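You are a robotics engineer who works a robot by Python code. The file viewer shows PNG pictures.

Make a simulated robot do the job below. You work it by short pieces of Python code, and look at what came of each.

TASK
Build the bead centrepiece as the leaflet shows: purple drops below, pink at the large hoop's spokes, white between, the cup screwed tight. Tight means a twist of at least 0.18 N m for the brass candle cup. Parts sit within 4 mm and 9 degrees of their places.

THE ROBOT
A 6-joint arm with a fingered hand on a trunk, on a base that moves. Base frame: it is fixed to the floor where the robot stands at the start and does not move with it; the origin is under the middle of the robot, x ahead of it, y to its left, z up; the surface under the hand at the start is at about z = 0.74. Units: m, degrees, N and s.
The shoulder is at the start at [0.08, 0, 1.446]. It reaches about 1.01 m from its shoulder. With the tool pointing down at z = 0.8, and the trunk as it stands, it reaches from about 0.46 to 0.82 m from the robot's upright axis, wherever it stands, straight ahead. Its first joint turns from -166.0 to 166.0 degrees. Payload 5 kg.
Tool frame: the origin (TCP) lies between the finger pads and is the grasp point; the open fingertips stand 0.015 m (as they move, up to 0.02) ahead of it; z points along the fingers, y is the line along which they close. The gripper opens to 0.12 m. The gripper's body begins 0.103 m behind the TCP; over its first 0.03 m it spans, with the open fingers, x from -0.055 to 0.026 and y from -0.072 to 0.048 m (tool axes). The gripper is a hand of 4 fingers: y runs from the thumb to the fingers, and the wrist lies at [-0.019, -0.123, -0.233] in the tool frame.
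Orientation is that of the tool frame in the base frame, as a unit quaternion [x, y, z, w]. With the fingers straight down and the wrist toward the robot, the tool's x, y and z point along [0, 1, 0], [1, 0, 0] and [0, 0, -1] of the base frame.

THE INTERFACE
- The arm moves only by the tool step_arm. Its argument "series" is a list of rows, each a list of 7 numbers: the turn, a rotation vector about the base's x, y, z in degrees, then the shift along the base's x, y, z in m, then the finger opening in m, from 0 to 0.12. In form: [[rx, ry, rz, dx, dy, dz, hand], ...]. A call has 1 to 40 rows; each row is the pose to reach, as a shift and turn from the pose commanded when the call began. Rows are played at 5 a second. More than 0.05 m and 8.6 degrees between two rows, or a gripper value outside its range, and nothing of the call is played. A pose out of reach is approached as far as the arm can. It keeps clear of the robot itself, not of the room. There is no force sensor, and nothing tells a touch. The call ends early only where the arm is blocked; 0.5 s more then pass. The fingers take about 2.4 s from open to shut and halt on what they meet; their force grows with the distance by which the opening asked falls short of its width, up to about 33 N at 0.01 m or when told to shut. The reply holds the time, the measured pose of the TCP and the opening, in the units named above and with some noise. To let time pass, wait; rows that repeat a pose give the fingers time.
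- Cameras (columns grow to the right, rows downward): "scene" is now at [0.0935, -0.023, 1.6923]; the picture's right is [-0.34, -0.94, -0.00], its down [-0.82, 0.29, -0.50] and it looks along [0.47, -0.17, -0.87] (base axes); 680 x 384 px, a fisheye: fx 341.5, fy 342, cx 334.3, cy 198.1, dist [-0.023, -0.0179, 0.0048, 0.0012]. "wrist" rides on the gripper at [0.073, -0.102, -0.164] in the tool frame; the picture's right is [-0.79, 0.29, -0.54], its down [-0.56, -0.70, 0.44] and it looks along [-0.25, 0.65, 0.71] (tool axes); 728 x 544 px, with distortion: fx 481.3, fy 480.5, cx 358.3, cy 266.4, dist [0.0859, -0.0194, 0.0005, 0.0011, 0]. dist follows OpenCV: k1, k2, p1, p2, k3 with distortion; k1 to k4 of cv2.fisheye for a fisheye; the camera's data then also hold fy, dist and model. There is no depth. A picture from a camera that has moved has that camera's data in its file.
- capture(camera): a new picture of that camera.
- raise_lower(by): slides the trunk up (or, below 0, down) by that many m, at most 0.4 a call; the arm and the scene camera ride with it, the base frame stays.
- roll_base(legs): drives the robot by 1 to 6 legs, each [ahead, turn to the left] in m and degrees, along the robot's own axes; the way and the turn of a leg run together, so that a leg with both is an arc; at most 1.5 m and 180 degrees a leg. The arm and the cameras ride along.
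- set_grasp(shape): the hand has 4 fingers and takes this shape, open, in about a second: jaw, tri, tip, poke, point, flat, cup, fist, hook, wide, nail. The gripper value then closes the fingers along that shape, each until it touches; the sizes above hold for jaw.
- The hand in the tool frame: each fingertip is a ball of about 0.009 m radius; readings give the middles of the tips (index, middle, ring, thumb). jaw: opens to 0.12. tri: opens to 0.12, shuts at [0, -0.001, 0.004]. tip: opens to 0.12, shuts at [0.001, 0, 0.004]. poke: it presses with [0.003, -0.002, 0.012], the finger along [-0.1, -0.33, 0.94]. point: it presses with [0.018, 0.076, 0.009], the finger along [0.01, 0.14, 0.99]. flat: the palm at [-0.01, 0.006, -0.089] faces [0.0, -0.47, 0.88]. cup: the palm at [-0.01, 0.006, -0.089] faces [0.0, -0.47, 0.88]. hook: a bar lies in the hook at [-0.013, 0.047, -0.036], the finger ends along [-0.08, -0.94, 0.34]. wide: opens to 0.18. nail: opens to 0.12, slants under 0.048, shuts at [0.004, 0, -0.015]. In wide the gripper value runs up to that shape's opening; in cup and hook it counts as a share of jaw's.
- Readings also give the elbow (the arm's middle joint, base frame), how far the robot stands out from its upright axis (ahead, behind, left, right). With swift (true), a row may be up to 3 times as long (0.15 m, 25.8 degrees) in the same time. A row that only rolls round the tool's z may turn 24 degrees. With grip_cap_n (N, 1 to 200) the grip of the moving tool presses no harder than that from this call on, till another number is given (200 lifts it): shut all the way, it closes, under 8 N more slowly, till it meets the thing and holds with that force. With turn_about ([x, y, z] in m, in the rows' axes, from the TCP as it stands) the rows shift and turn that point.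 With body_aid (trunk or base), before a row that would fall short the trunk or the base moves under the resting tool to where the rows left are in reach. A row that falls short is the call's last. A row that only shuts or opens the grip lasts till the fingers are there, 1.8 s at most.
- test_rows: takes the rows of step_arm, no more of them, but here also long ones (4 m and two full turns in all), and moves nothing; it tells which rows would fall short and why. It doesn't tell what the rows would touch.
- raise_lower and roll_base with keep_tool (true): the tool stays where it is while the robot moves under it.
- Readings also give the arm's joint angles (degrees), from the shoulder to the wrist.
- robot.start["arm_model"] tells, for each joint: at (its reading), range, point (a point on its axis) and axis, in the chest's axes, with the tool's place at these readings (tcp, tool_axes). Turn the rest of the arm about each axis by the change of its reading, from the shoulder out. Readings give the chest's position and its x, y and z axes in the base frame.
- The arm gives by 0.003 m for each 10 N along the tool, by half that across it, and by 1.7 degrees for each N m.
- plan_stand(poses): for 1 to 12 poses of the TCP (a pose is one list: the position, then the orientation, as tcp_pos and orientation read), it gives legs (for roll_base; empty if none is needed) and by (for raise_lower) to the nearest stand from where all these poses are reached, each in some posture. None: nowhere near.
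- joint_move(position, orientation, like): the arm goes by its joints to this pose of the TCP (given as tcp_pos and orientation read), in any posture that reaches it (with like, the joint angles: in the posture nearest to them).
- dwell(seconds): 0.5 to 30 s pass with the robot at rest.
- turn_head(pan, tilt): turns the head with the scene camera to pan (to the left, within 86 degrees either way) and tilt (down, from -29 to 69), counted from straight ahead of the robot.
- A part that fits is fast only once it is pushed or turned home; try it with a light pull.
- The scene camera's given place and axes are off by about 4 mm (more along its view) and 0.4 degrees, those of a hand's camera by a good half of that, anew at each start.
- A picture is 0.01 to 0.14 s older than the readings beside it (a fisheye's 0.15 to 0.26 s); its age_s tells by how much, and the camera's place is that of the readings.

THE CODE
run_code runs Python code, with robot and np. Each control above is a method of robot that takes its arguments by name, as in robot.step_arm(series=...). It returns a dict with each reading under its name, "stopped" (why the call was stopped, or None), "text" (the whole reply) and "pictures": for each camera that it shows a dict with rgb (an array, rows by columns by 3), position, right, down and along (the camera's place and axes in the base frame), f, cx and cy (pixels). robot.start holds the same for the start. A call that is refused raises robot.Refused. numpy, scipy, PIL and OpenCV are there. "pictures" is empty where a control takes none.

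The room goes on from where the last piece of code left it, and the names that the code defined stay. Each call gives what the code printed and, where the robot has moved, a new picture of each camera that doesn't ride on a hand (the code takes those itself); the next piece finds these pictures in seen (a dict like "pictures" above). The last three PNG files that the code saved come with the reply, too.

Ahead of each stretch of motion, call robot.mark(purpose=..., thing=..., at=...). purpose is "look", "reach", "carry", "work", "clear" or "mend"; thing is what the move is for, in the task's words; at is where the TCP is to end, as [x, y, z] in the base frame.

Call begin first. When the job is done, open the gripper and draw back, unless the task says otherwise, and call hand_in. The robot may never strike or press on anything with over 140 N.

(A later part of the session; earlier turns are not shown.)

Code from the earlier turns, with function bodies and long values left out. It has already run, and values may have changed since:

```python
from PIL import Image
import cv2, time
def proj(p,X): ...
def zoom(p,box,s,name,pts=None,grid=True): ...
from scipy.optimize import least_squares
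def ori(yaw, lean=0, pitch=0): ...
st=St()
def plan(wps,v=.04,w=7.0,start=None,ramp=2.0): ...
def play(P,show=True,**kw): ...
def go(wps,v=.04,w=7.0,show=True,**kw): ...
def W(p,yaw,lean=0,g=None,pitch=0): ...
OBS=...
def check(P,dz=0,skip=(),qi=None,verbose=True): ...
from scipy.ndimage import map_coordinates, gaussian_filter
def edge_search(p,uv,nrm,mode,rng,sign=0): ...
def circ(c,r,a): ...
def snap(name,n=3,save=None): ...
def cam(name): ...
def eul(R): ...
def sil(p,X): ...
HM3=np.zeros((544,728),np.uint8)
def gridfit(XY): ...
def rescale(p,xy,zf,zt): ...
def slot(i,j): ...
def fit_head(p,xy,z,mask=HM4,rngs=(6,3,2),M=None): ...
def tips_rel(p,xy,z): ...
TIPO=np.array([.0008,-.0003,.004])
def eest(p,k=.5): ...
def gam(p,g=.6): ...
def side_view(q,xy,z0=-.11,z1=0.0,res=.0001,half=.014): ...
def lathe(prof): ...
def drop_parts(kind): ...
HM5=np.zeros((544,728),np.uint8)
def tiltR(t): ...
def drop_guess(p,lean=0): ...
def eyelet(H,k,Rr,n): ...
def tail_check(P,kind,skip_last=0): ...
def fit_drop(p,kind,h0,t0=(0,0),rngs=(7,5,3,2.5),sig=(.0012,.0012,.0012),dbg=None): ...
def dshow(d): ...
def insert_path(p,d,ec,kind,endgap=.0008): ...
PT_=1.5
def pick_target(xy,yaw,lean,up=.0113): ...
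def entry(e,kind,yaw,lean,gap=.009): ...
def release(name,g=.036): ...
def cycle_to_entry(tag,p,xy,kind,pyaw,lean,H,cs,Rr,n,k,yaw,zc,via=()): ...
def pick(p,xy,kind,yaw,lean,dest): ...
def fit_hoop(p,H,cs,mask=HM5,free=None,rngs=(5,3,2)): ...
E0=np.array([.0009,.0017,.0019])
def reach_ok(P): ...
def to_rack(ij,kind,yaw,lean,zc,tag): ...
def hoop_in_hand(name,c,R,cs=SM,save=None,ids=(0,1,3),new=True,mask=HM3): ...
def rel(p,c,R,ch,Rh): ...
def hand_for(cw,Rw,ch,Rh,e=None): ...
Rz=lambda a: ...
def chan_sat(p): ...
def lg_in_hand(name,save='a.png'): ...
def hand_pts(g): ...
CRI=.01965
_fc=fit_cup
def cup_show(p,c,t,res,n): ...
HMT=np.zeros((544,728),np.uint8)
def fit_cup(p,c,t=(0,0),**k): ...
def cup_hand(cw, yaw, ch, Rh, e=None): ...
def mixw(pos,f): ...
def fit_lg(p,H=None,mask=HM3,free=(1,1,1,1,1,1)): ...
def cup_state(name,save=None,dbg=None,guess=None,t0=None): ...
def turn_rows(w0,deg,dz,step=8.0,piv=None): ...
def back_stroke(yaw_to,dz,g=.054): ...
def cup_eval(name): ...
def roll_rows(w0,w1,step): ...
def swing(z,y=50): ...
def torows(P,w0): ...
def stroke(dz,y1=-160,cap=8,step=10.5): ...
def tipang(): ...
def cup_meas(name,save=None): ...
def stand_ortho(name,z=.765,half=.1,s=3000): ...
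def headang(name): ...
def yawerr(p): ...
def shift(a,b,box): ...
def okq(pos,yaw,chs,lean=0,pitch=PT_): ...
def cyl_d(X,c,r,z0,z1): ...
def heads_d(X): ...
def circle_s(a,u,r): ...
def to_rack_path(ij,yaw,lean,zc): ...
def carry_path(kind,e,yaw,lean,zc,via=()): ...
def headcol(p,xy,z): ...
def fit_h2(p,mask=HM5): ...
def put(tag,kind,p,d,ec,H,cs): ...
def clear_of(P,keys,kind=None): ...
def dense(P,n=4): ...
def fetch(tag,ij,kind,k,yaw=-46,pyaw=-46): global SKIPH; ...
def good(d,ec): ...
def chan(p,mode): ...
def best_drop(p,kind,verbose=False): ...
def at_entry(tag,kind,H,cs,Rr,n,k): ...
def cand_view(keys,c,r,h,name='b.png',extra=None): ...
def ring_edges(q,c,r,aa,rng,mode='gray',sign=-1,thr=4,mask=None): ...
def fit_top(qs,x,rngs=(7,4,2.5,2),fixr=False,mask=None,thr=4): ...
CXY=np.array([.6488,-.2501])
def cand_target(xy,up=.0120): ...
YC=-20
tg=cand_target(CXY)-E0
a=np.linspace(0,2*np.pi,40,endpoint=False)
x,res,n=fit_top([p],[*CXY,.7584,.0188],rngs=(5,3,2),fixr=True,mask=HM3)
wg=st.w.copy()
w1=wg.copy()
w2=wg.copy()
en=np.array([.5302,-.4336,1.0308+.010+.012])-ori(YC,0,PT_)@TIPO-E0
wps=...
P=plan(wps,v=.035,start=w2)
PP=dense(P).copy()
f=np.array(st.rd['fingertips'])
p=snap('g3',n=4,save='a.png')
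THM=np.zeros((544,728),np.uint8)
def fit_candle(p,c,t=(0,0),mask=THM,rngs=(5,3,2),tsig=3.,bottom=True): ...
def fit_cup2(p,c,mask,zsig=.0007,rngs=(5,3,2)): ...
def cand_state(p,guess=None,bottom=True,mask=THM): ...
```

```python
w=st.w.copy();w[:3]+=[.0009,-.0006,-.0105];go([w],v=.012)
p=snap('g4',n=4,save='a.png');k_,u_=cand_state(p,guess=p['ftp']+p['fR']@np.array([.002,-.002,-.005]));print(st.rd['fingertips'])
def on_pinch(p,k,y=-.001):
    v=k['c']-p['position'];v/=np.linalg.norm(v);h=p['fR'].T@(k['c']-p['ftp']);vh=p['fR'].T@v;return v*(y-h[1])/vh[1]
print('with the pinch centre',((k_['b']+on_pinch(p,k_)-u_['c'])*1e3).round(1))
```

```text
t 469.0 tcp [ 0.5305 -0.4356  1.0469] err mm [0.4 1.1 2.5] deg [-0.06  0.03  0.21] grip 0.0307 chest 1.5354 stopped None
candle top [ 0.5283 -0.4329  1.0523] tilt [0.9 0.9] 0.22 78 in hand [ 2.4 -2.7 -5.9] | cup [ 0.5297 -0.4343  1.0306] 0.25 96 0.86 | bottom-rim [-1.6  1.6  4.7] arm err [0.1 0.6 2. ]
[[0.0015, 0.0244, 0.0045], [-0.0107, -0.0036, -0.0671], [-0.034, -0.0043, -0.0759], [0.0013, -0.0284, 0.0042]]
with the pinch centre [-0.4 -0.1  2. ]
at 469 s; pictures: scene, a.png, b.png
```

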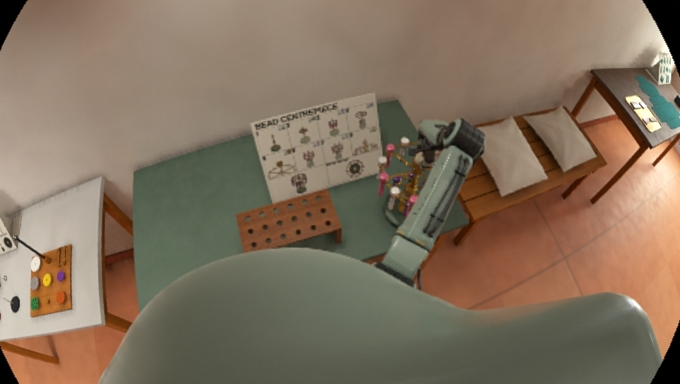

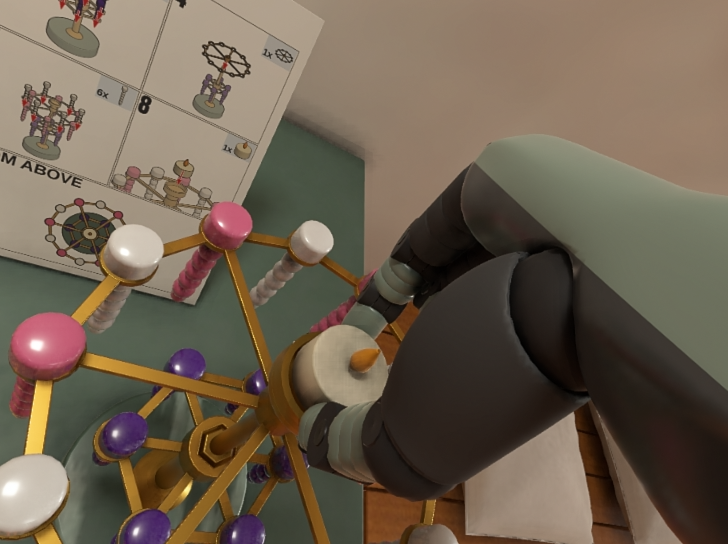

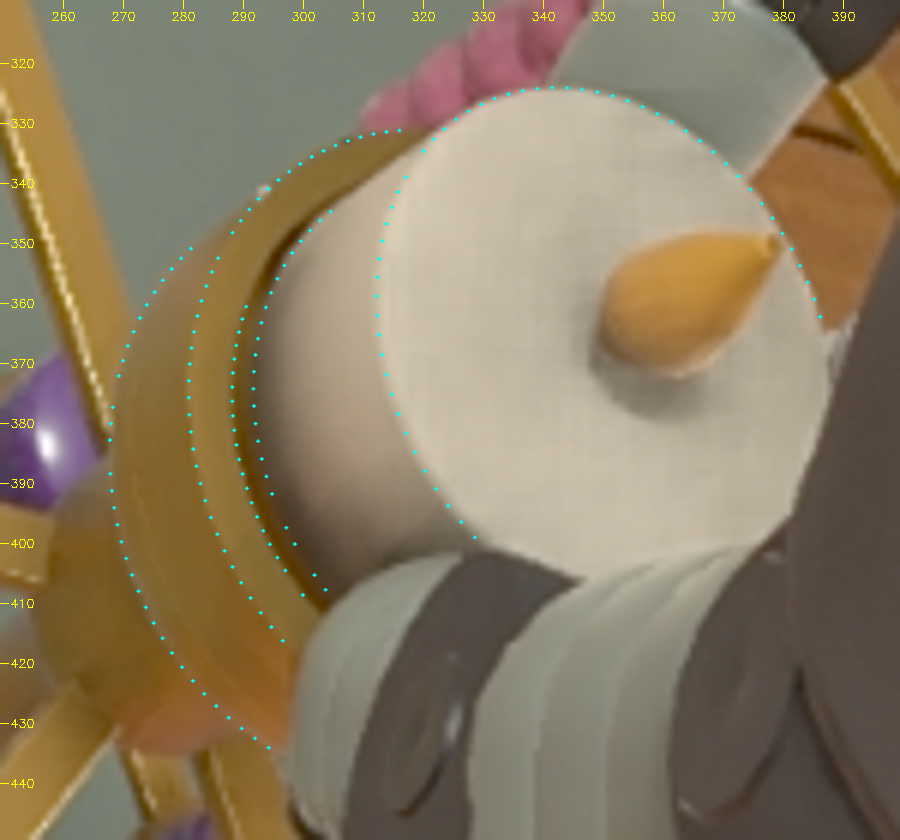

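```python
w=st.w.copy();w[:3]+=[.0005,-.0003,-.0057];w1=st.w+(w-st.w)*[1,1,.3,0,0,0,0]
play([w1,(w1+w)/2,w])
p=snap('g5',n=4,save='a.png');k_,u_=cand_state(p,guess=p['ftp']+p['fR']@np.array([.002,-.002,-.005]),bottom=False);print(st.rd['fingertips'])
print('with the pinch centre',((k_['b']+on_pinch(p,k_)-u_['c'])*1e3).round(1))
ims=[zoom(gam(cam(nme),.8),(260,310,400,440),5,None) for nme in ('g4','g5')]
Image.fromarray(np.hstack(ims)).save('c.png')
```

```text
t 470.0 tcp [ 0.5311 -0.4364  1.0417] err mm [0.5 0.6 3. ] deg [-0.06  0.03  0.21] grip 0.0307 chest 1.5344 stopped None
candle top [ 0.5295 -0.4324  1.0462] tilt [-5.4  1.5] 0.01 54 in hand [ 3.  -2.8 -4.7] | cup [ 0.5301 -0.4343  1.0305] 0.24 71 0.85 | bottom-rim [-1.1  0.3 -1.2] arm err [0.6 0.8 2.8]
[[0.0015, 0.022, 0.0055], [-0.0107, -0.0036, -0.0671], [-0.034, -0.0043, -0.0759], [0.0013, -0.0284, 0.0042]]
with the pinch centre [ 0.2 -1.6 -4. ]
at 470 s; pictures: scene, a.png, b.png, c.png
```

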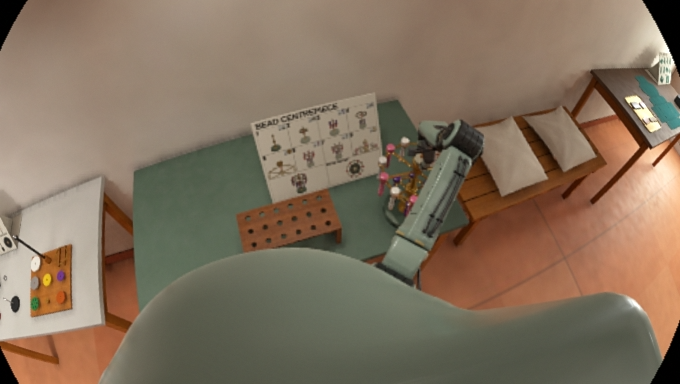

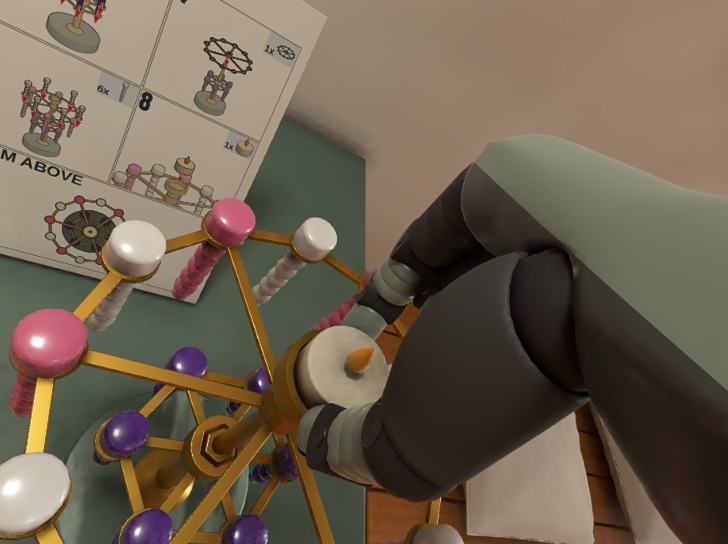

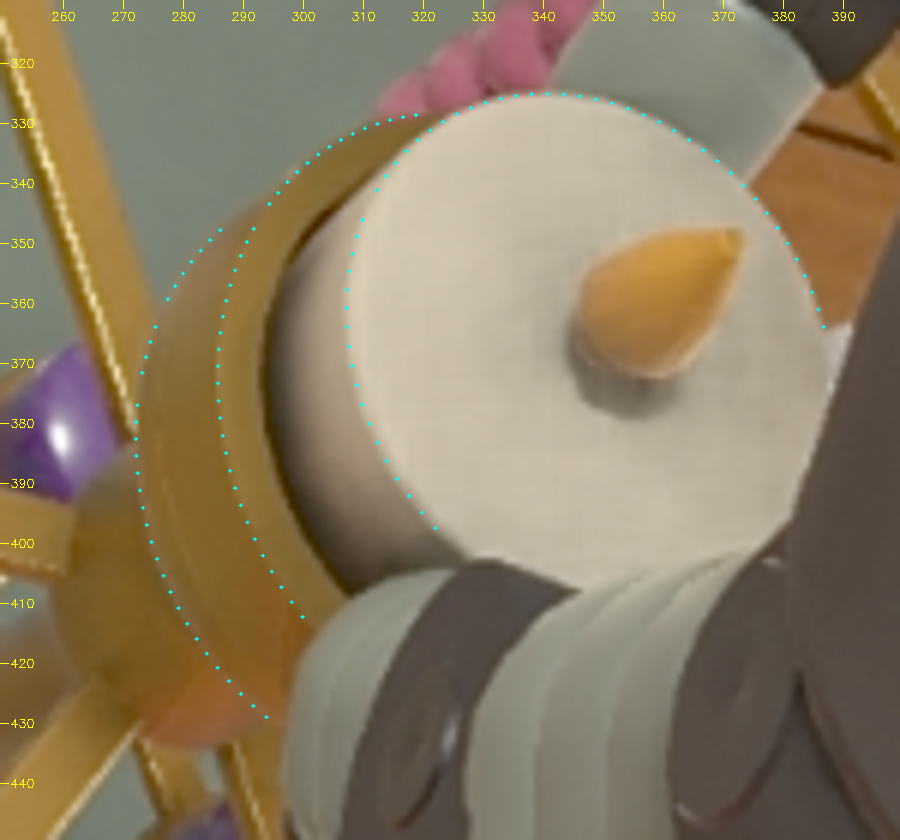

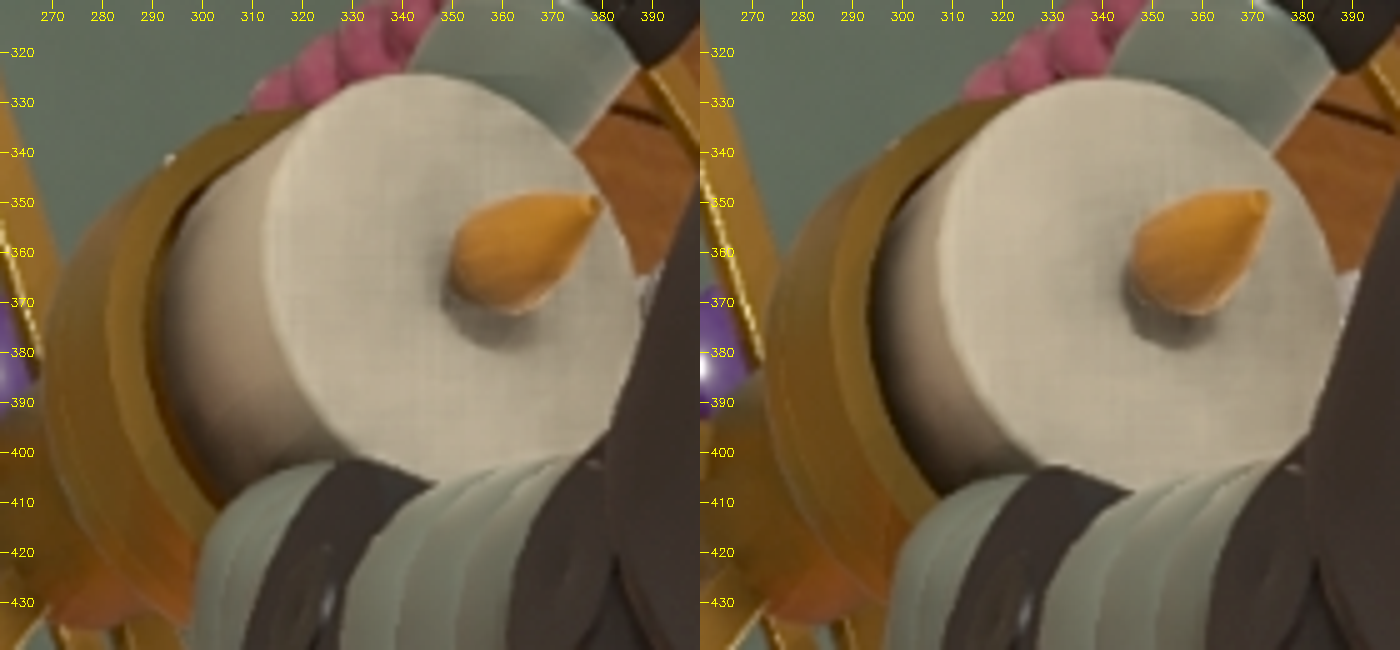

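```python
xt=ori(YC)[:,0];w=st.w.copy();w[:3]+=xt*.002;w2=w.copy();w2[2]-=.001
robot.mark(purpose='work',thing='candle (ease into the cup)',at=[float(x) for x in w2[:3]+E0])
play([(st.w+w)/2,w,w2])
p=snap('g6',n=4,save='a.png');k_,u_=cand_state(p,guess=p['ftp']+p['fR']@np.array([.0025,-.0025,-.005]),bottom=False);print(st.rd['fingertips'])
print('with the pinch centre',((k_['b']+on_pinch(p,k_)-u_['c'])*1e3).round(1))
ims=[zoom(gam(cam(nme),.8),(260,310,400,440),5,None) for nme in ('g5','g6')]
Image.fromarray(np.hstack(ims)).save('c.png')
```

```text
t 470.8 tcp [ 0.5307 -0.4364  1.0417] err mm [-0.6 -1.3  4. ] deg [-0.13  0.12  0.11] grip 0.0306 chest 1.5344 stopped None
candle top [ 0.5299 -0.4326  1.0461] tilt [-5.9  1.7] 0.02 54 in hand [ 2.6 -2.6 -4.5] | cup [ 0.53   -0.4349  1.0305] 0.24 65 0.83 | bottom-rim [-0.6  0.5 -1.3] arm err [ 0.3 -0.8  4. ]
[[0.0015, 0.022, 0.0055], [-0.0107, -0.0036, -0.0671], [-0.034, -0.0043, -0.0759], [0.0013, -0.0284, 0.0042]]
with the pinch centre [ 0.6 -1.1 -3.8]
at 471 s; pictures: scene, a.png, b.png, c.png
```

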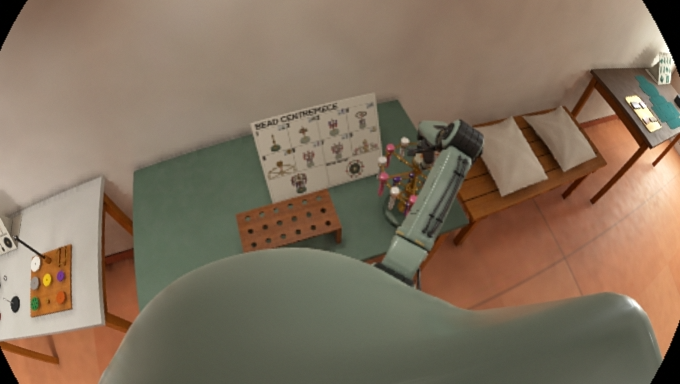

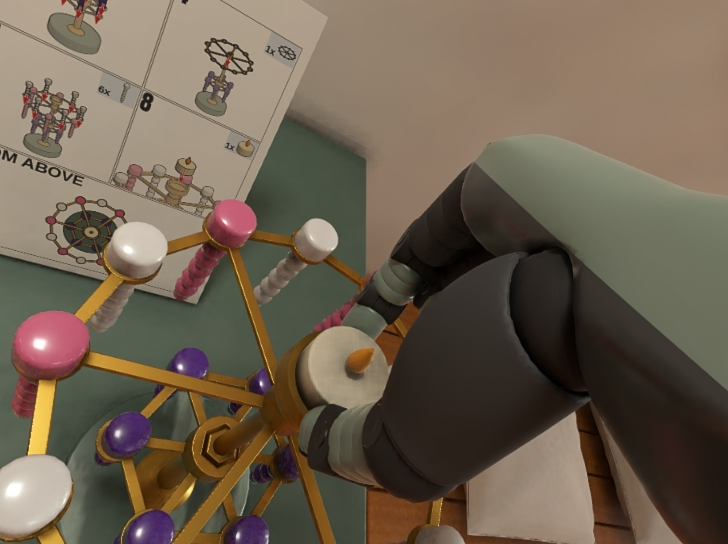

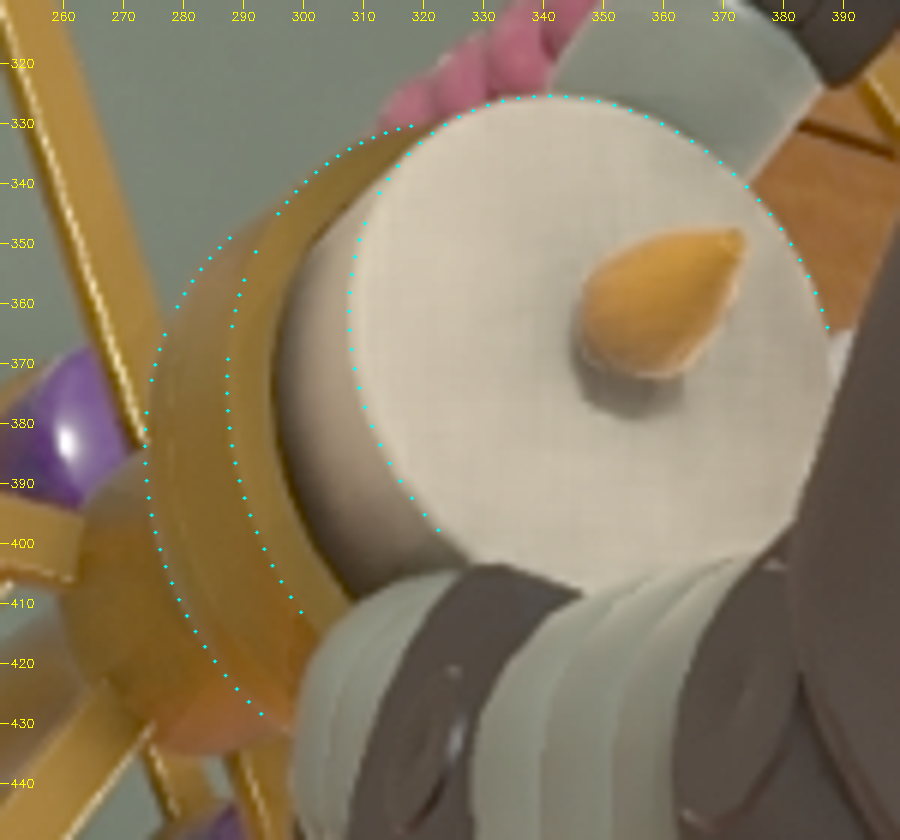

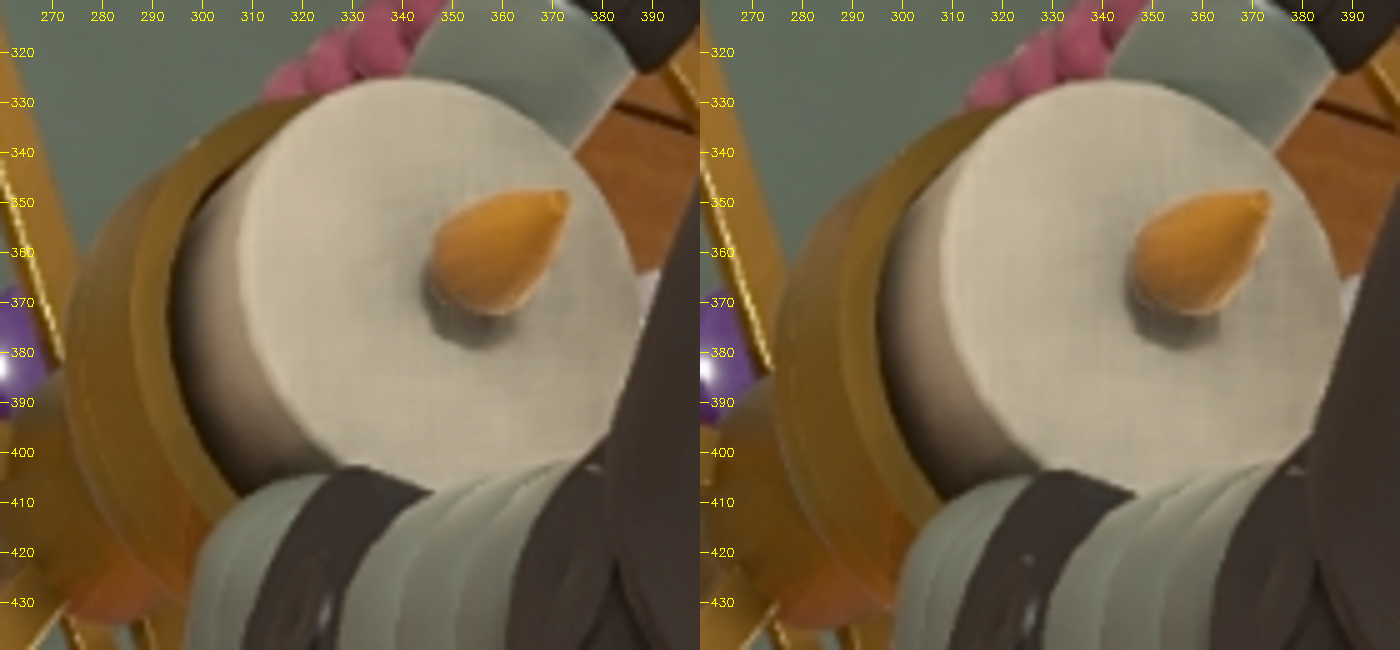

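```python
robot.mark(purpose='clear',thing='candle',at=[float(x) for x in st.w[:3]+E0])
w=st.w.copy();w[6]=.052;play([w,w])
p=snap('g7',n=4,save='a.png')
THO=np.zeros((544,728),np.uint8)
cv2.fillPoly(THO,[np.array([(290,445),(300,425),(322,418),(348,420),(378,405),(386,370),(400,335),(470,260),(728,260),(728,544),(290,544)],np.int32)],1)
k_,u_=cand_state(p,guess=np.array([.5296,-.4340,1.041]),bottom=False,mask=THO);print(st.rd['fingertips'])
ims=[zoom(gam(cam(nme),.8),(260,300,400,440),5,None) for nme in ('g6','g7')]
Image.fromarray(np.hstack(ims)).save('c.png')
```

```text
t 472.4 tcp [ 0.5318 -0.4349  1.0395] err mm [0.5 0.2 1.8] deg [-0.03  0.19  0.21] grip 0.0521 chest 1.5351 stopped None
candle top [ 0.5307 -0.4347  1.0411] tilt [-0.7  0.4] 0.04 63 in hand [-0.5 -1.8 -1.6] | cup [ 0.5305 -0.4343  1.0304] 0.2 86 0.84 | bottom-rim [ 0.1 -0.6 -6.4] arm err [1.2 0.2 1.8]
[[0.0001, 0.0358, 0.0047], [-0.0123, -0.0038, -0.0571], [-0.0331, -0.0077, -0.0657], [0.0003, -0.0373, 0.0043]]
at 472 s; pictures: scene, a.png, b.png, c.png
```

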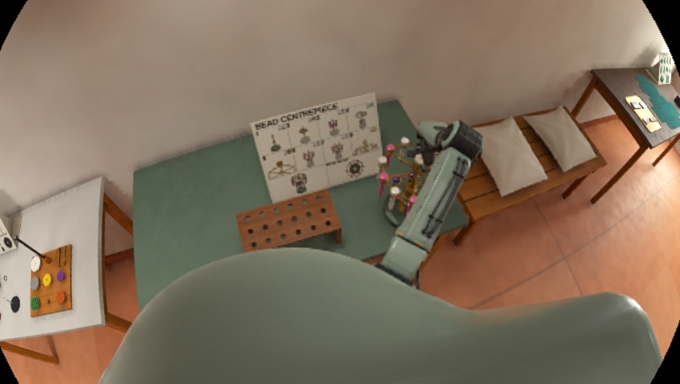

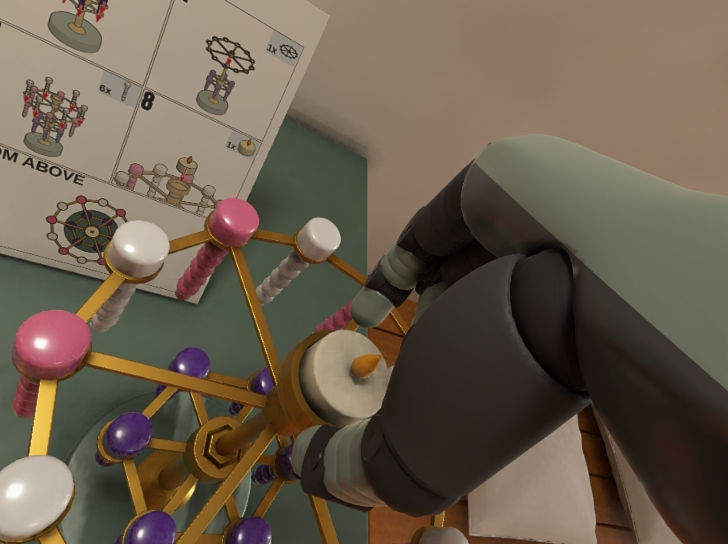

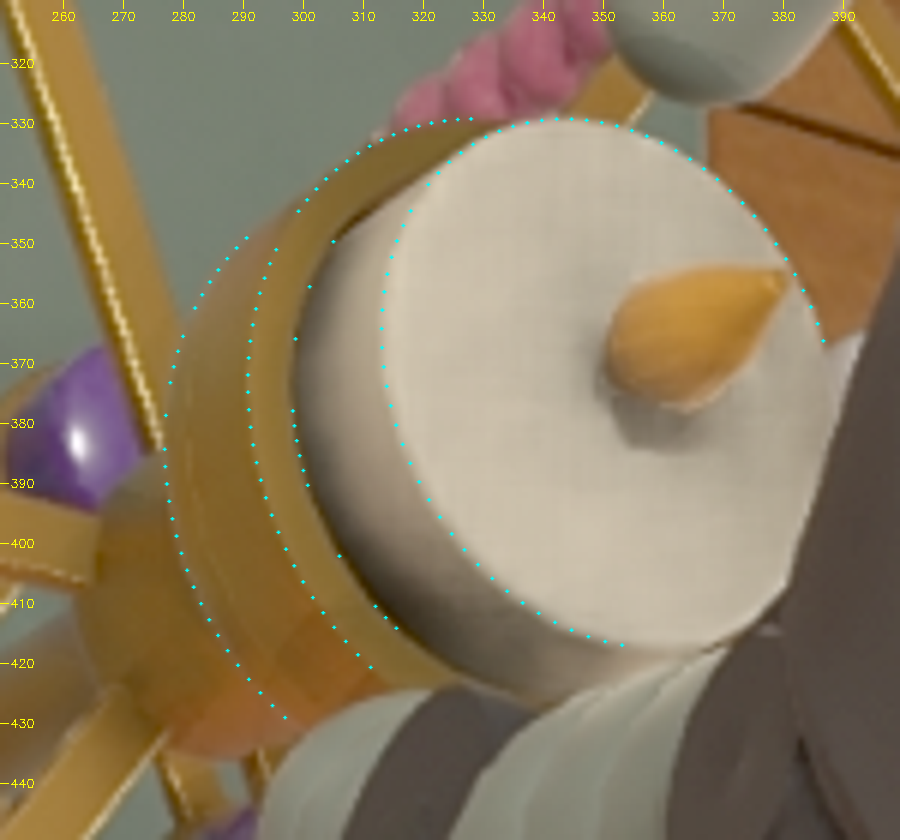

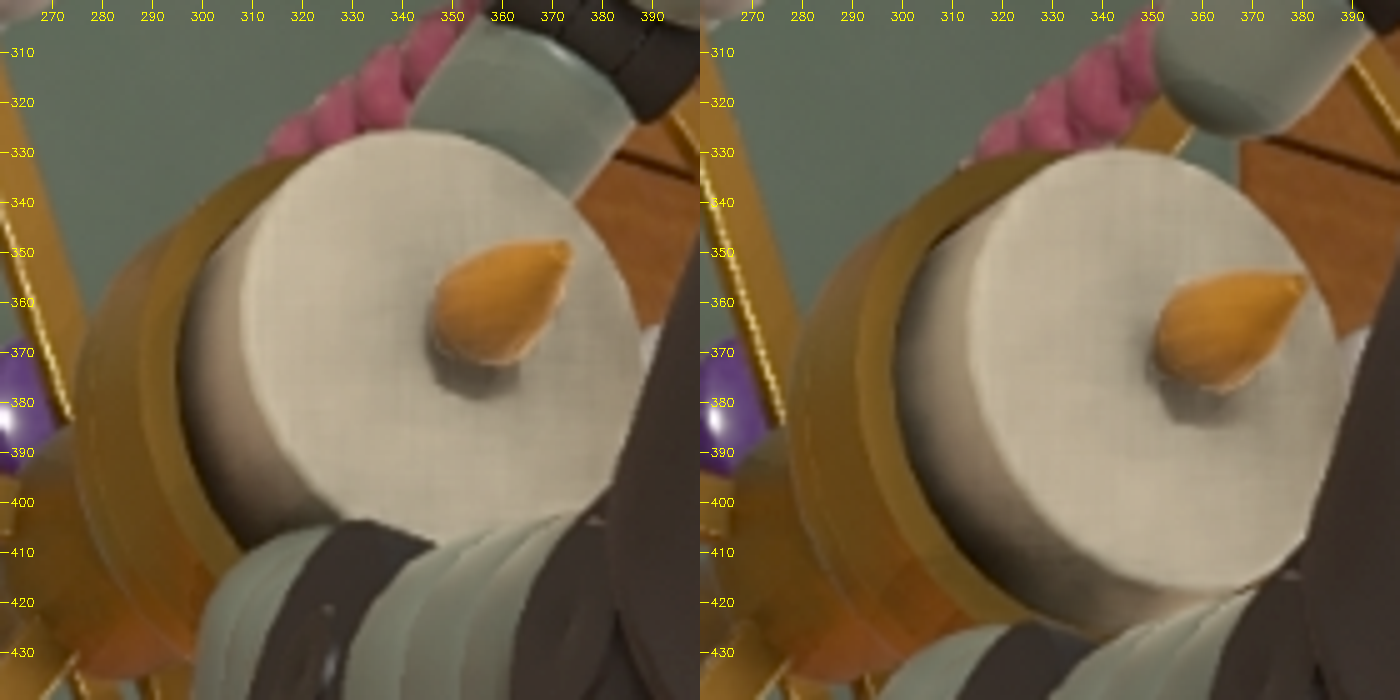

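```python
ims=[]
for nme,g in (('s20',[.5302,-.4342,1.0315]),('s27',[.5309,-.4341,1.0298]),('f2',[.5202,-.2542,.7697]),('s1',[.5292,-.4333,1.0351]),('k3_en',[.5296,-.434,1.0308]),('k2_en',[.5298,-.4336,1.031])):
    q=cam(nme)
    c,t,res,n=_fc(q,np.array(g),np.zeros(2),hw=.013,mask=HMT if nme[0]!='k' else HM5*0,tsig=.5)
    v=(c-q['position'])[:2];far=np.arctan2(v[1],v[0])+np.radians(np.linspace(-60,60,25))
    # colour profile down the far inner wall
    zz=np.arange(0,.014,.00025);prof=[]
    for z in zz:
        uv=proj(q,circ(c-[0,0,z],CRI,far[4:14]));prof.append(map_coordinates(q['rgb'].astype(float).mean(2),[uv[:,1],uv[:,0]],order=1).mean())
    prof=np.array(prof);gr=np.gradient(prof);j=8+np.abs(gr[8:]).argmax();print(nme,c,res,n,'strongest edge at depth mm',zz[j]*1e3,prof[::2].round().astype(int).tolist())
    u=proj(q,c[None])[0].astype(int);pts=np.r_[proj(q,circ(c-[0,0,.0065],CRI,far[::3])),proj(q,circ(c-[0,0,.009],CRI,far[::3])),proj(q,circ(c,CRI,a))]
    ims.append(zoom(gam(q,.7),(u[0]-60,u[1]-60,u[0]+60,u[1]+60),4,None,pts=pts,grid=False))
Image.fromarray(np.vstack([np.hstack(ims[:3]),np.hstack(ims[3:])])).save('b.png')
```

```text
s20 [ 0.5304 -0.4341  1.0314] 0.22 128 strongest edge at depth mm 9.25 [48, 36, 30, 29, 29, 29, 28, 27, 26, 25, 24, 23, 22, 21, 20, 19, 18, 18, 20, 24, 26, 27, 28, 30, 31, 32, 33, 34]
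s27 [ 0.5308 -0.4343  1.0302] 0.02 136 strongest edge at depth mm 9.000000000000002 [43, 36, 35, 34, 33, 32, 31, 30, 29, 28, 27, 26, 25, 24, 22, 21, 21, 21, 25, 29, 30, 30, 30, 31, 32, 33, 34, 35]
f2 [ 0.5206 -0.2544  0.7704] 0.01 131 strongest edge at depth mm 9.000000000000002 [37, 30, 27, 26, 26, 26, 25, 25, 24, 23, 22, 21, 20, 19, 18, 17, 16, 16, 18, 20, 22, 22, 23, 24, 25, 25, 26, 27]
s1 [ 0.5292 -0.4333  1.0351] 0.21 127 strongest edge at depth mm 9.000000000000002 [78, 45, 30, 29, 29, 28, 27, 26, 25, 23, 22, 21, 20, 19, 18, 17, 16, 16, 19, 23, 25, 25, 25, 26, 27, 28, 28, 29]
k3_en [ 0.5302 -0.435   1.0301] 0.0 218 strongest edge at depth mm 9.000000000000002 [61, 47, 40, 38, 37, 36, 36, 35, 34, 33, 32, 31, 30, 29, 28, 27, 29, 33, 43, 52, 56, 56, 56, 56, 57, 57, 58, 59]
k2_en [ 0.5298 -0.434   1.0316] 0.04 100 strongest edge at depth mm 8.75 [80, 64, 52, 47, 44, 43, 42, 42, 42, 41, 40, 38, 37, 36, 36, 39, 46, 58, 73, 86, 95, 99, 100, 100, 99, 99, 99, 98]
at 472 s; pictures: b.png
```

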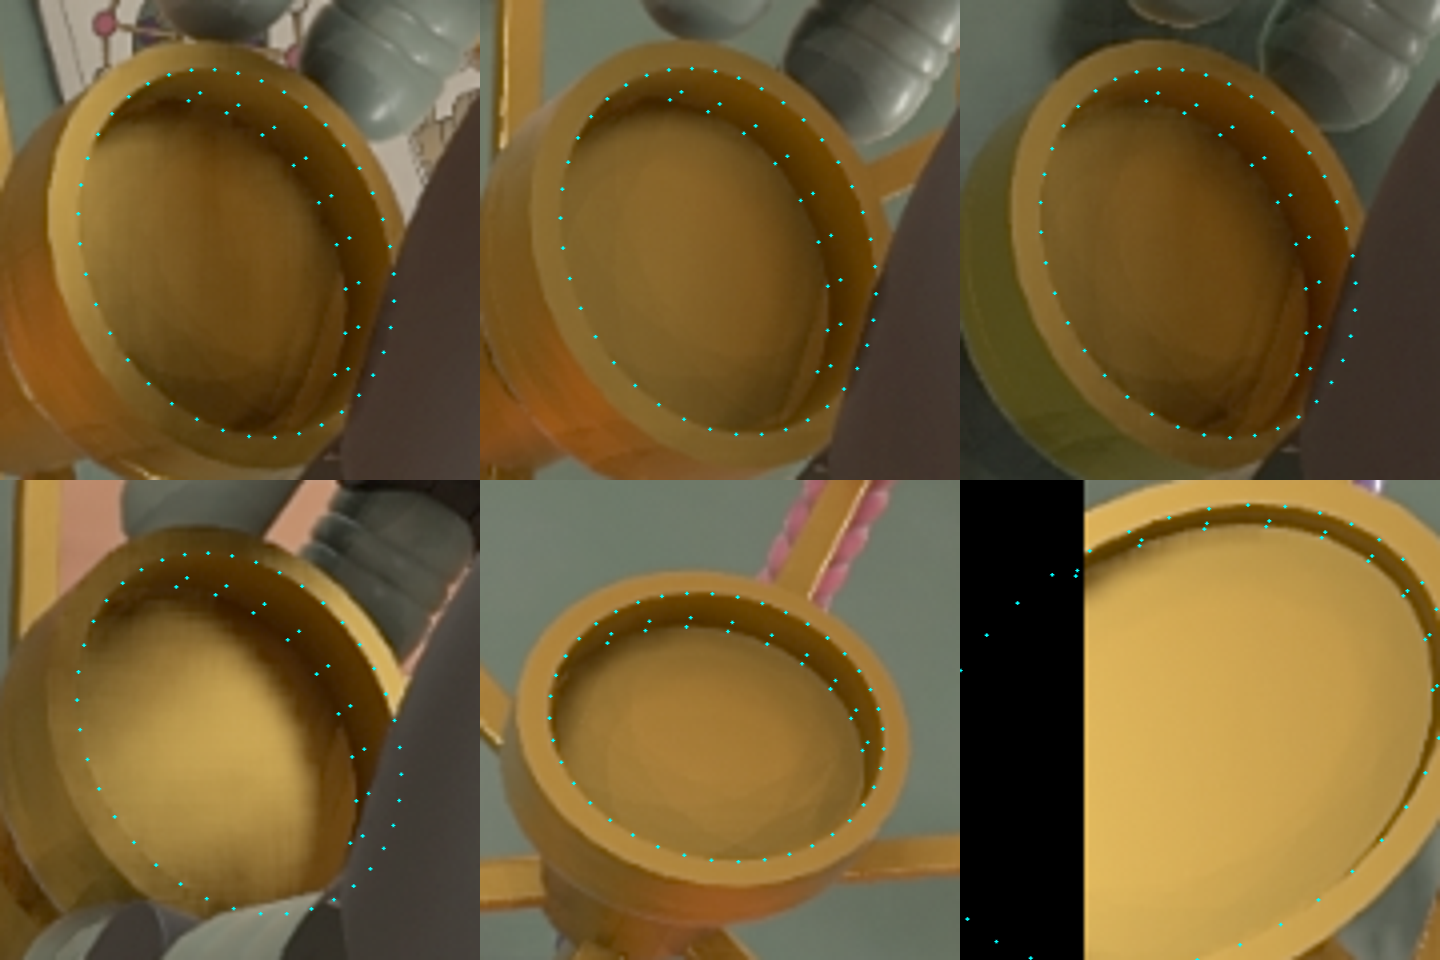

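```python
def fit_cyl(q,c,h,r=.0188,mask=None,tsig=5.,rngs=(4,3,2),bmode='W',span=70):
    x=np.r_[np.array(c)*1e3,0,0,h*1e3];aa=np.linspace(0,2*np.pi,90,endpoint=False)
    v=(c-q['position'])[:2];near=np.arctan2(v[1],v[0])+np.pi+np.radians(np.linspace(-span,span,44))
    for rng in rngs:
        L=[];E=[];N=[];Rr=tiltR(x[3:5]);cw=x[:3]/1e3
        for z,A,mode in ((0,aa,'gray'),(-1,near,bmode)):
            l=circ([0,0,z],r,A);sc=np.array([1,1,x[5]/1e3]);uv=proj(q,(l*sc)@Rr.T+cw);tg_=proj(q,(circ([0,0,z],r,A+.01)*sc)@Rr.T+cw)-uv;n=np.c_[tg_[:,1],-tg_[:,0]];n/=np.linalg.norm(n,axis=1,keepdims=True)
            n*=np.sign(((uv-proj(q,(Rr@[0,0,z*sc[2]]+cw)[None]))*n).sum(1))[:,None]
            e,g=edge_search(q,uv,n,mode,rng,-1);k=(g>2.5)
            if mask is not None: k&=(mask[uv[:,1].astype(int).clip(0,543),uv[:,0].astype(int).clip(0,727)]==0)
            L.append(l[k]);E.append(e[k]);N.append(n[k])
        nb=len(L[1]);L,E,N=map(np.concatenate,(L,E,N))
        def f(y):
            rr=((proj(q,(L*[1,1,y[5]/1e3])@tiltR(y[3:5]).T+y[:3]/1e3)-E)*N).sum(1)/.5
            return np.r_[np.sign(rr)*np.sqrt(np.log1p(rr*rr)),y[3:5]/tsig]
        x=least_squares(f,x).x
    return x.round(2),nb,round(float(np.median(np.abs(((proj(q,(L*[1,1,x[5]/1e3])@tiltR(x[3:5]).T+x[:3]/1e3)-E)*N).sum(1)))),2)
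print('g3',fit_cyl(cam('g3'),np.array([.5286,-.4329,1.0631]),.017,mask=THM))
print('g3',fit_cyl(cam('g3'),np.array([.5286,-.4329,1.0631]),.018,mask=THM,tsig=.5))
for nme in ('f1','f2','f5','g1','b2','a6','w6_en'):
    print(nme,fit_cyl(cam(nme),np.array([.6487,-.2501,.7587]),.0175,tsig=.2,bmode='red',rngs=(3,2,2),span=50))
q=cam('g7');zoom(gam(q,.8),(260,300,400,440),6,'b.png',pts=np.r_[proj(q,circ(u_['c']+[0,0,.008],.0188,a)),proj(q,circ(u_['c']+[0,0,.011],.0188,a[::2]))]);
```

```text
g3 (array([ 530.22, -434.64, 1060.08,    0.31,    0.49,   18.08]), 27, 0.13)
g3 (array([ 530.66, -435.15, 1059.21,    0.06,    0.11,   18.36]), 27, 0.03)
f1 (array([ 648.59, -249.75,  758.31,   -0.01,    0.06,   16.42]), 24, 0.02)
f2 (array([ 648.76, -250.06,  758.74,   -0.05,    0.08,   18.08]), 19, 0.01)
f5 (array([ 648.15, -249.87,  760.42,   -0.01,    0.09,   16.2 ]), 31, 0.02)
g1 (array([ 648.39, -249.79,  759.57,    0.02,    0.05,   18.61]), 21, 0.01)
b2 (array([ 647.99, -250.12,  758.25,   -0.13,   -0.02,   16.52]), 43, 0.01)
a6 (array([ 648.17, -250.4 ,  757.99,   -0.17,   -0.09,   16.6 ]), 44, 0.23)
w6_en (array([ 648.11, -250.83,  758.8 ,   -0.02,    0.03,   18.04]), 24, 0.02)
at 472 s; pictures: b.png
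```

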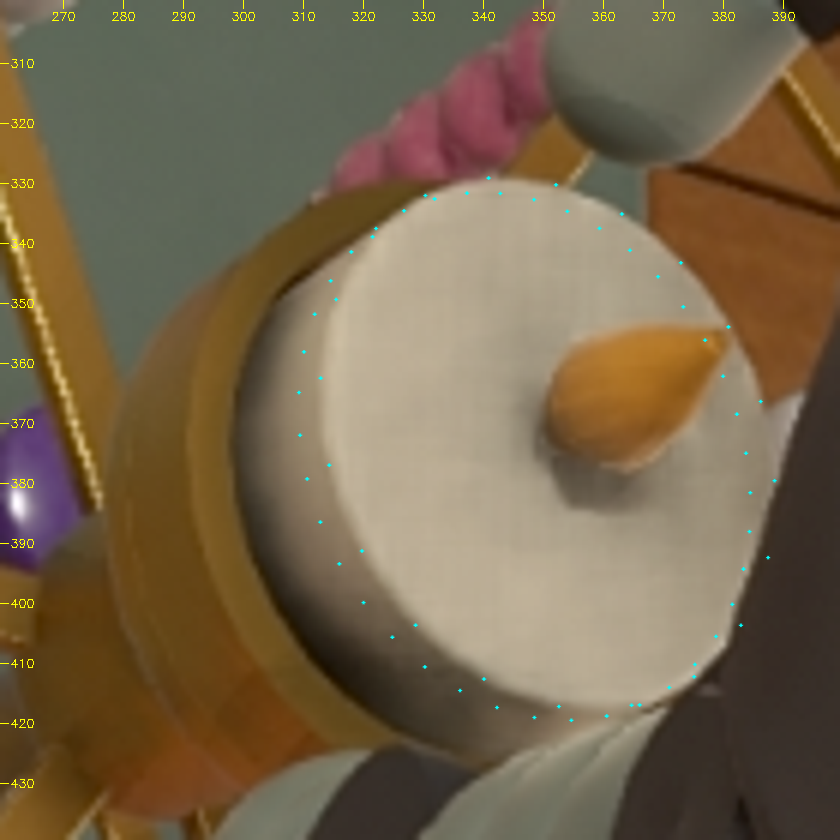

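```python
Rt=ori(YC);w=st.w.copy();w[:3]+=Rt[:,0]*-.0011+Rt[:,1]*-.0013
def Wz(z,g): v=w.copy();v[2]=z;v[6]=g;return v
robot.mark(purpose='work',thing='candle (press home)',at=[float(w[0]+E0[0]),float(w[1]+E0[1]),1.052])
play([Wz(1.044,.052),Wz(1.053,.048),Wz(1.058,.036),Wz(1.059,.024),Wz(1.058,.014),Wz(1.057,.014)],grip_cap_n=5)
p=snap('g8',n=3,save='a.png');print(tips_rel(p,k_['c'][:2],k_['c'][2]).round(1).tolist())
zoom(gam(p,.8),(250,310,400,450),5,'b.png');
```

```text
t 474.1 tcp [ 0.5305 -0.4342  1.0594] err mm [0.8 1.5 2.4] deg [-0.03  0.19  0.21] grip 0.0174 chest 1.5351 stopped None
[[15.9, 3.0, 13.4], [-19.2, 0.3, 14.7]]
at 474 s; pictures: scene, a.png, b.png
```

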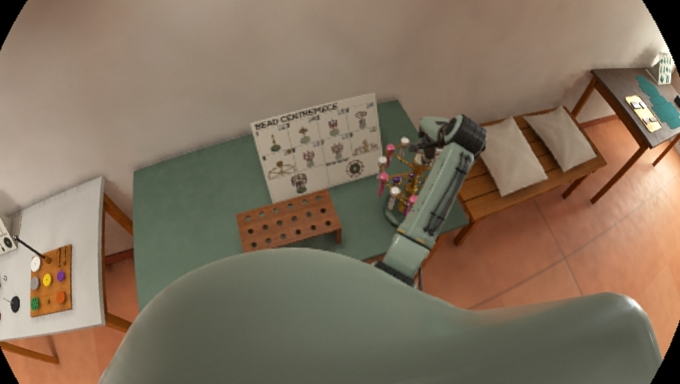

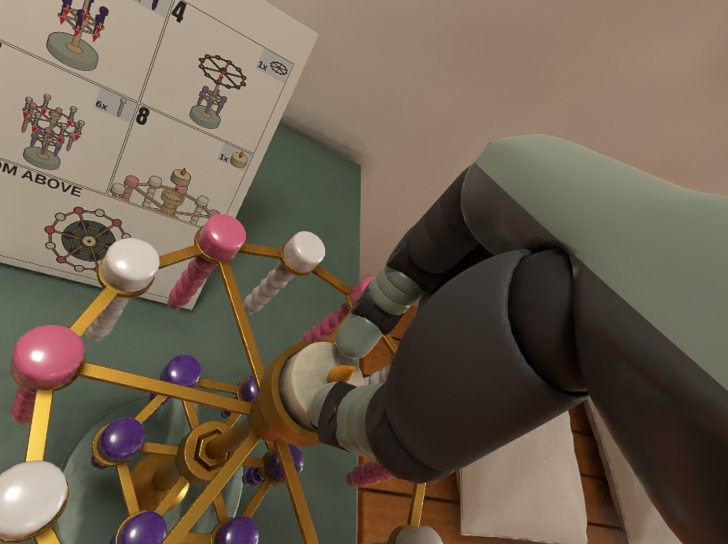

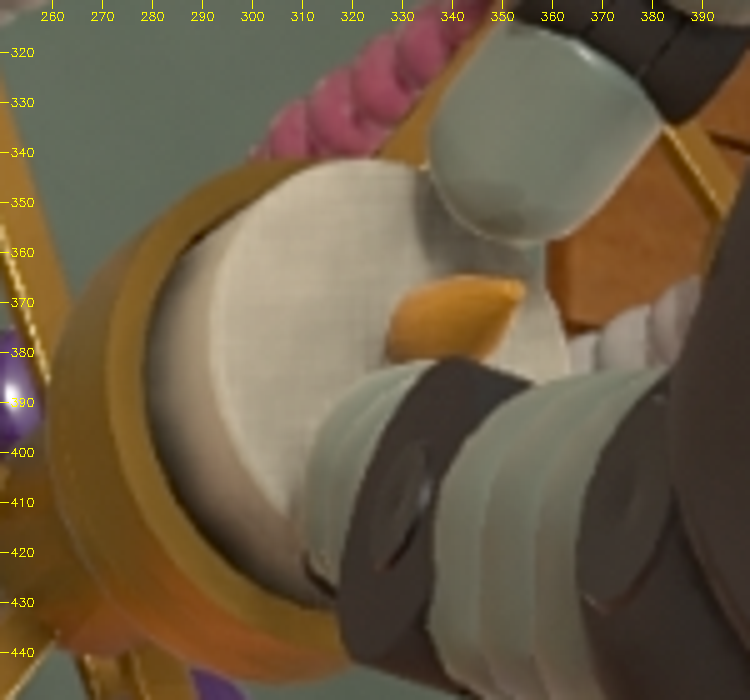

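```python
w=st.w.copy();w[:3]+=Rt[:,0]*-.0012+Rt[:,1]*.0014
play([Wz(1.054,.0105),Wz(1.050,.0105),Wz(1.047,.0105)])
p=snap('g9',n=3,save='a.png');print(tips_rel(p,k_['c'][:2],k_['c'][2]).round(1).tolist())
Image.fromarray(np.hstack([zoom(gam(cam(n_),.8),(250,310,400,450),5,None) for n_ in('g8','g9')])).save('b.png')
```

```text
t 475.2 tcp [ 0.5306 -0.4351  1.0563] err mm [-0.   2.2  9.3] deg [-0.1   0.28  0.21] grip 0.012 chest 1.5346 stopped None
[[11.4, 0.9, 12.5], [-16.3, -0.6, 13.4]]
at 475 s; pictures: scene, a.png, b.png
```

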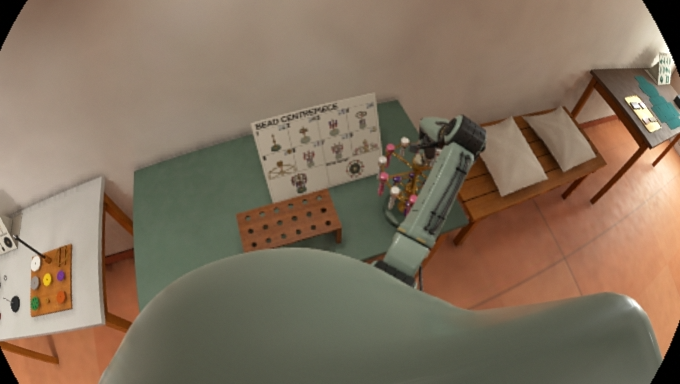

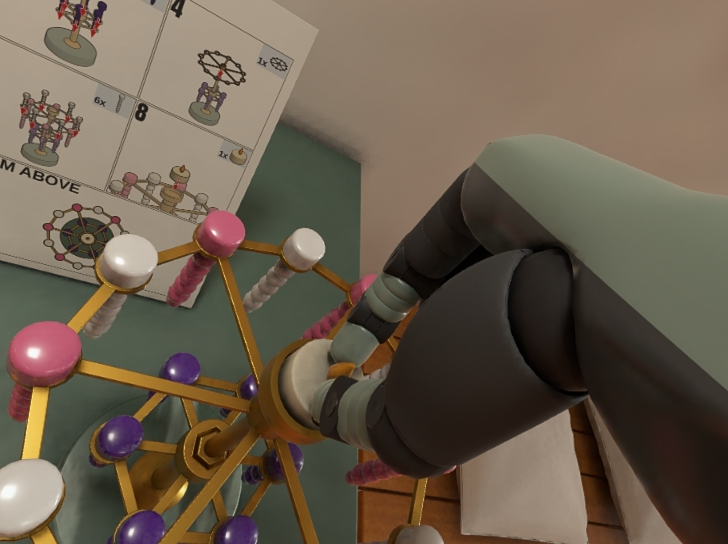

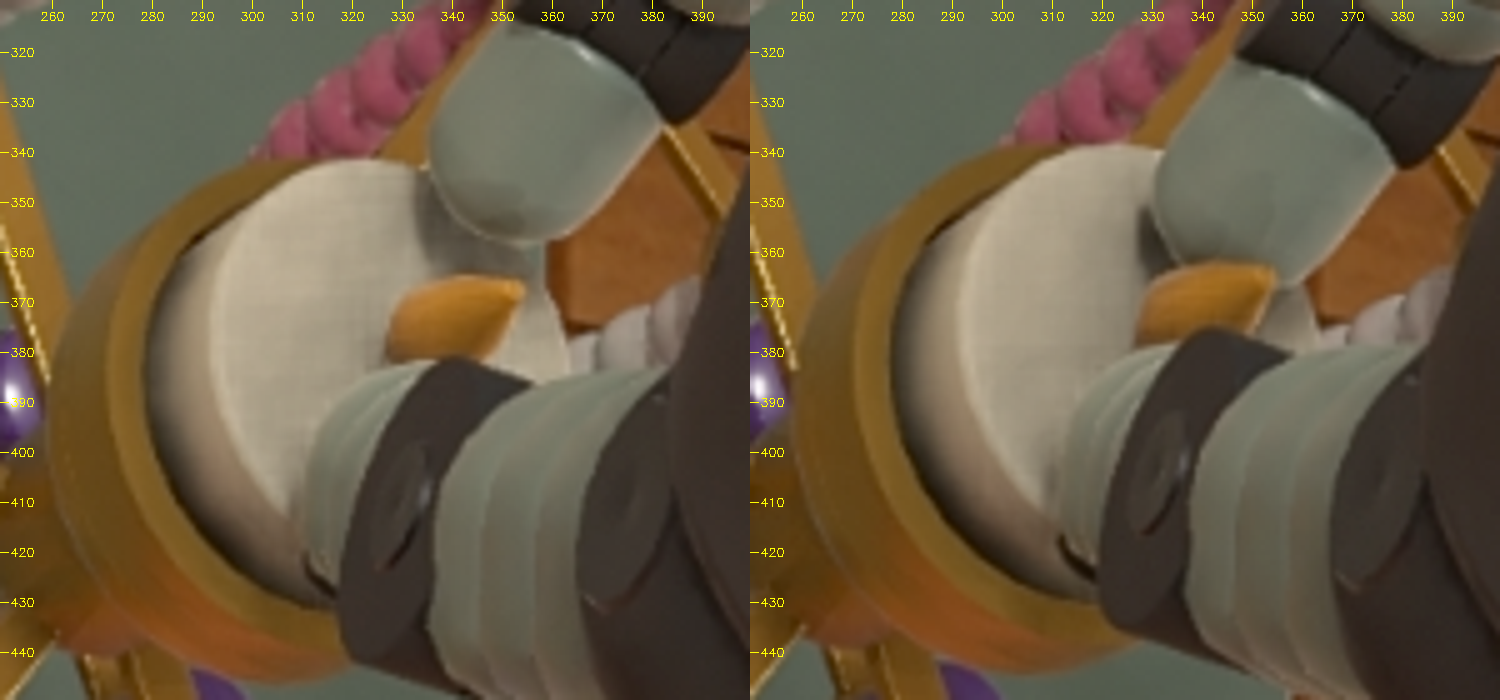

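```python
w0=st.w.copy()
wps=[Wz(1.062,.016),Wz(1.085,.03),W((.50,-.445,1.125),-27,0,.06,PT_),W((.40,-.47,1.15),-46,0,.10,PT_)]
P=plan(wps,v=.035);check(dense(P[3:]),skip=());reach_ok(P)
robot.mark(purpose='clear',thing='bead centrepiece',at=[.40,-.47,1.15])
play(P);p=snap('z1',n=5,save='a.png')
zoom(gam(p,.85),(0,130,360,520),3,'b.png',grid=False);
```

```text
n 25 ik 0.0 {'table': (0.3528, 0, 4), 'rack': (0.3289, 0, 4), 'leaf': (0.3049, 0, 1), 'post': (0.0843, 0, 0), 'hoop2': (0.0934, 0, 0), 'hoop1': (0.1948, 0, 4), 'candle': (0.3738, 0, 0), 'cup': (0.0633, 0, 4), 'heads': (0.1071, 0, 4)} qmin [ 52.  21.   0.  97.   9. -97. -25.] qmax [ 61.  26.   0. 114.  18. -88. -11.]
t 477.7 tcp [ 0.4005 -0.4693  1.1537] err mm [0.5 0.7 3.7] deg [-0.05 -0.15  0.05] grip 0.0618 chest 1.5344 stopped None
at 478 s; pictures: scene, a.png, b.png
```

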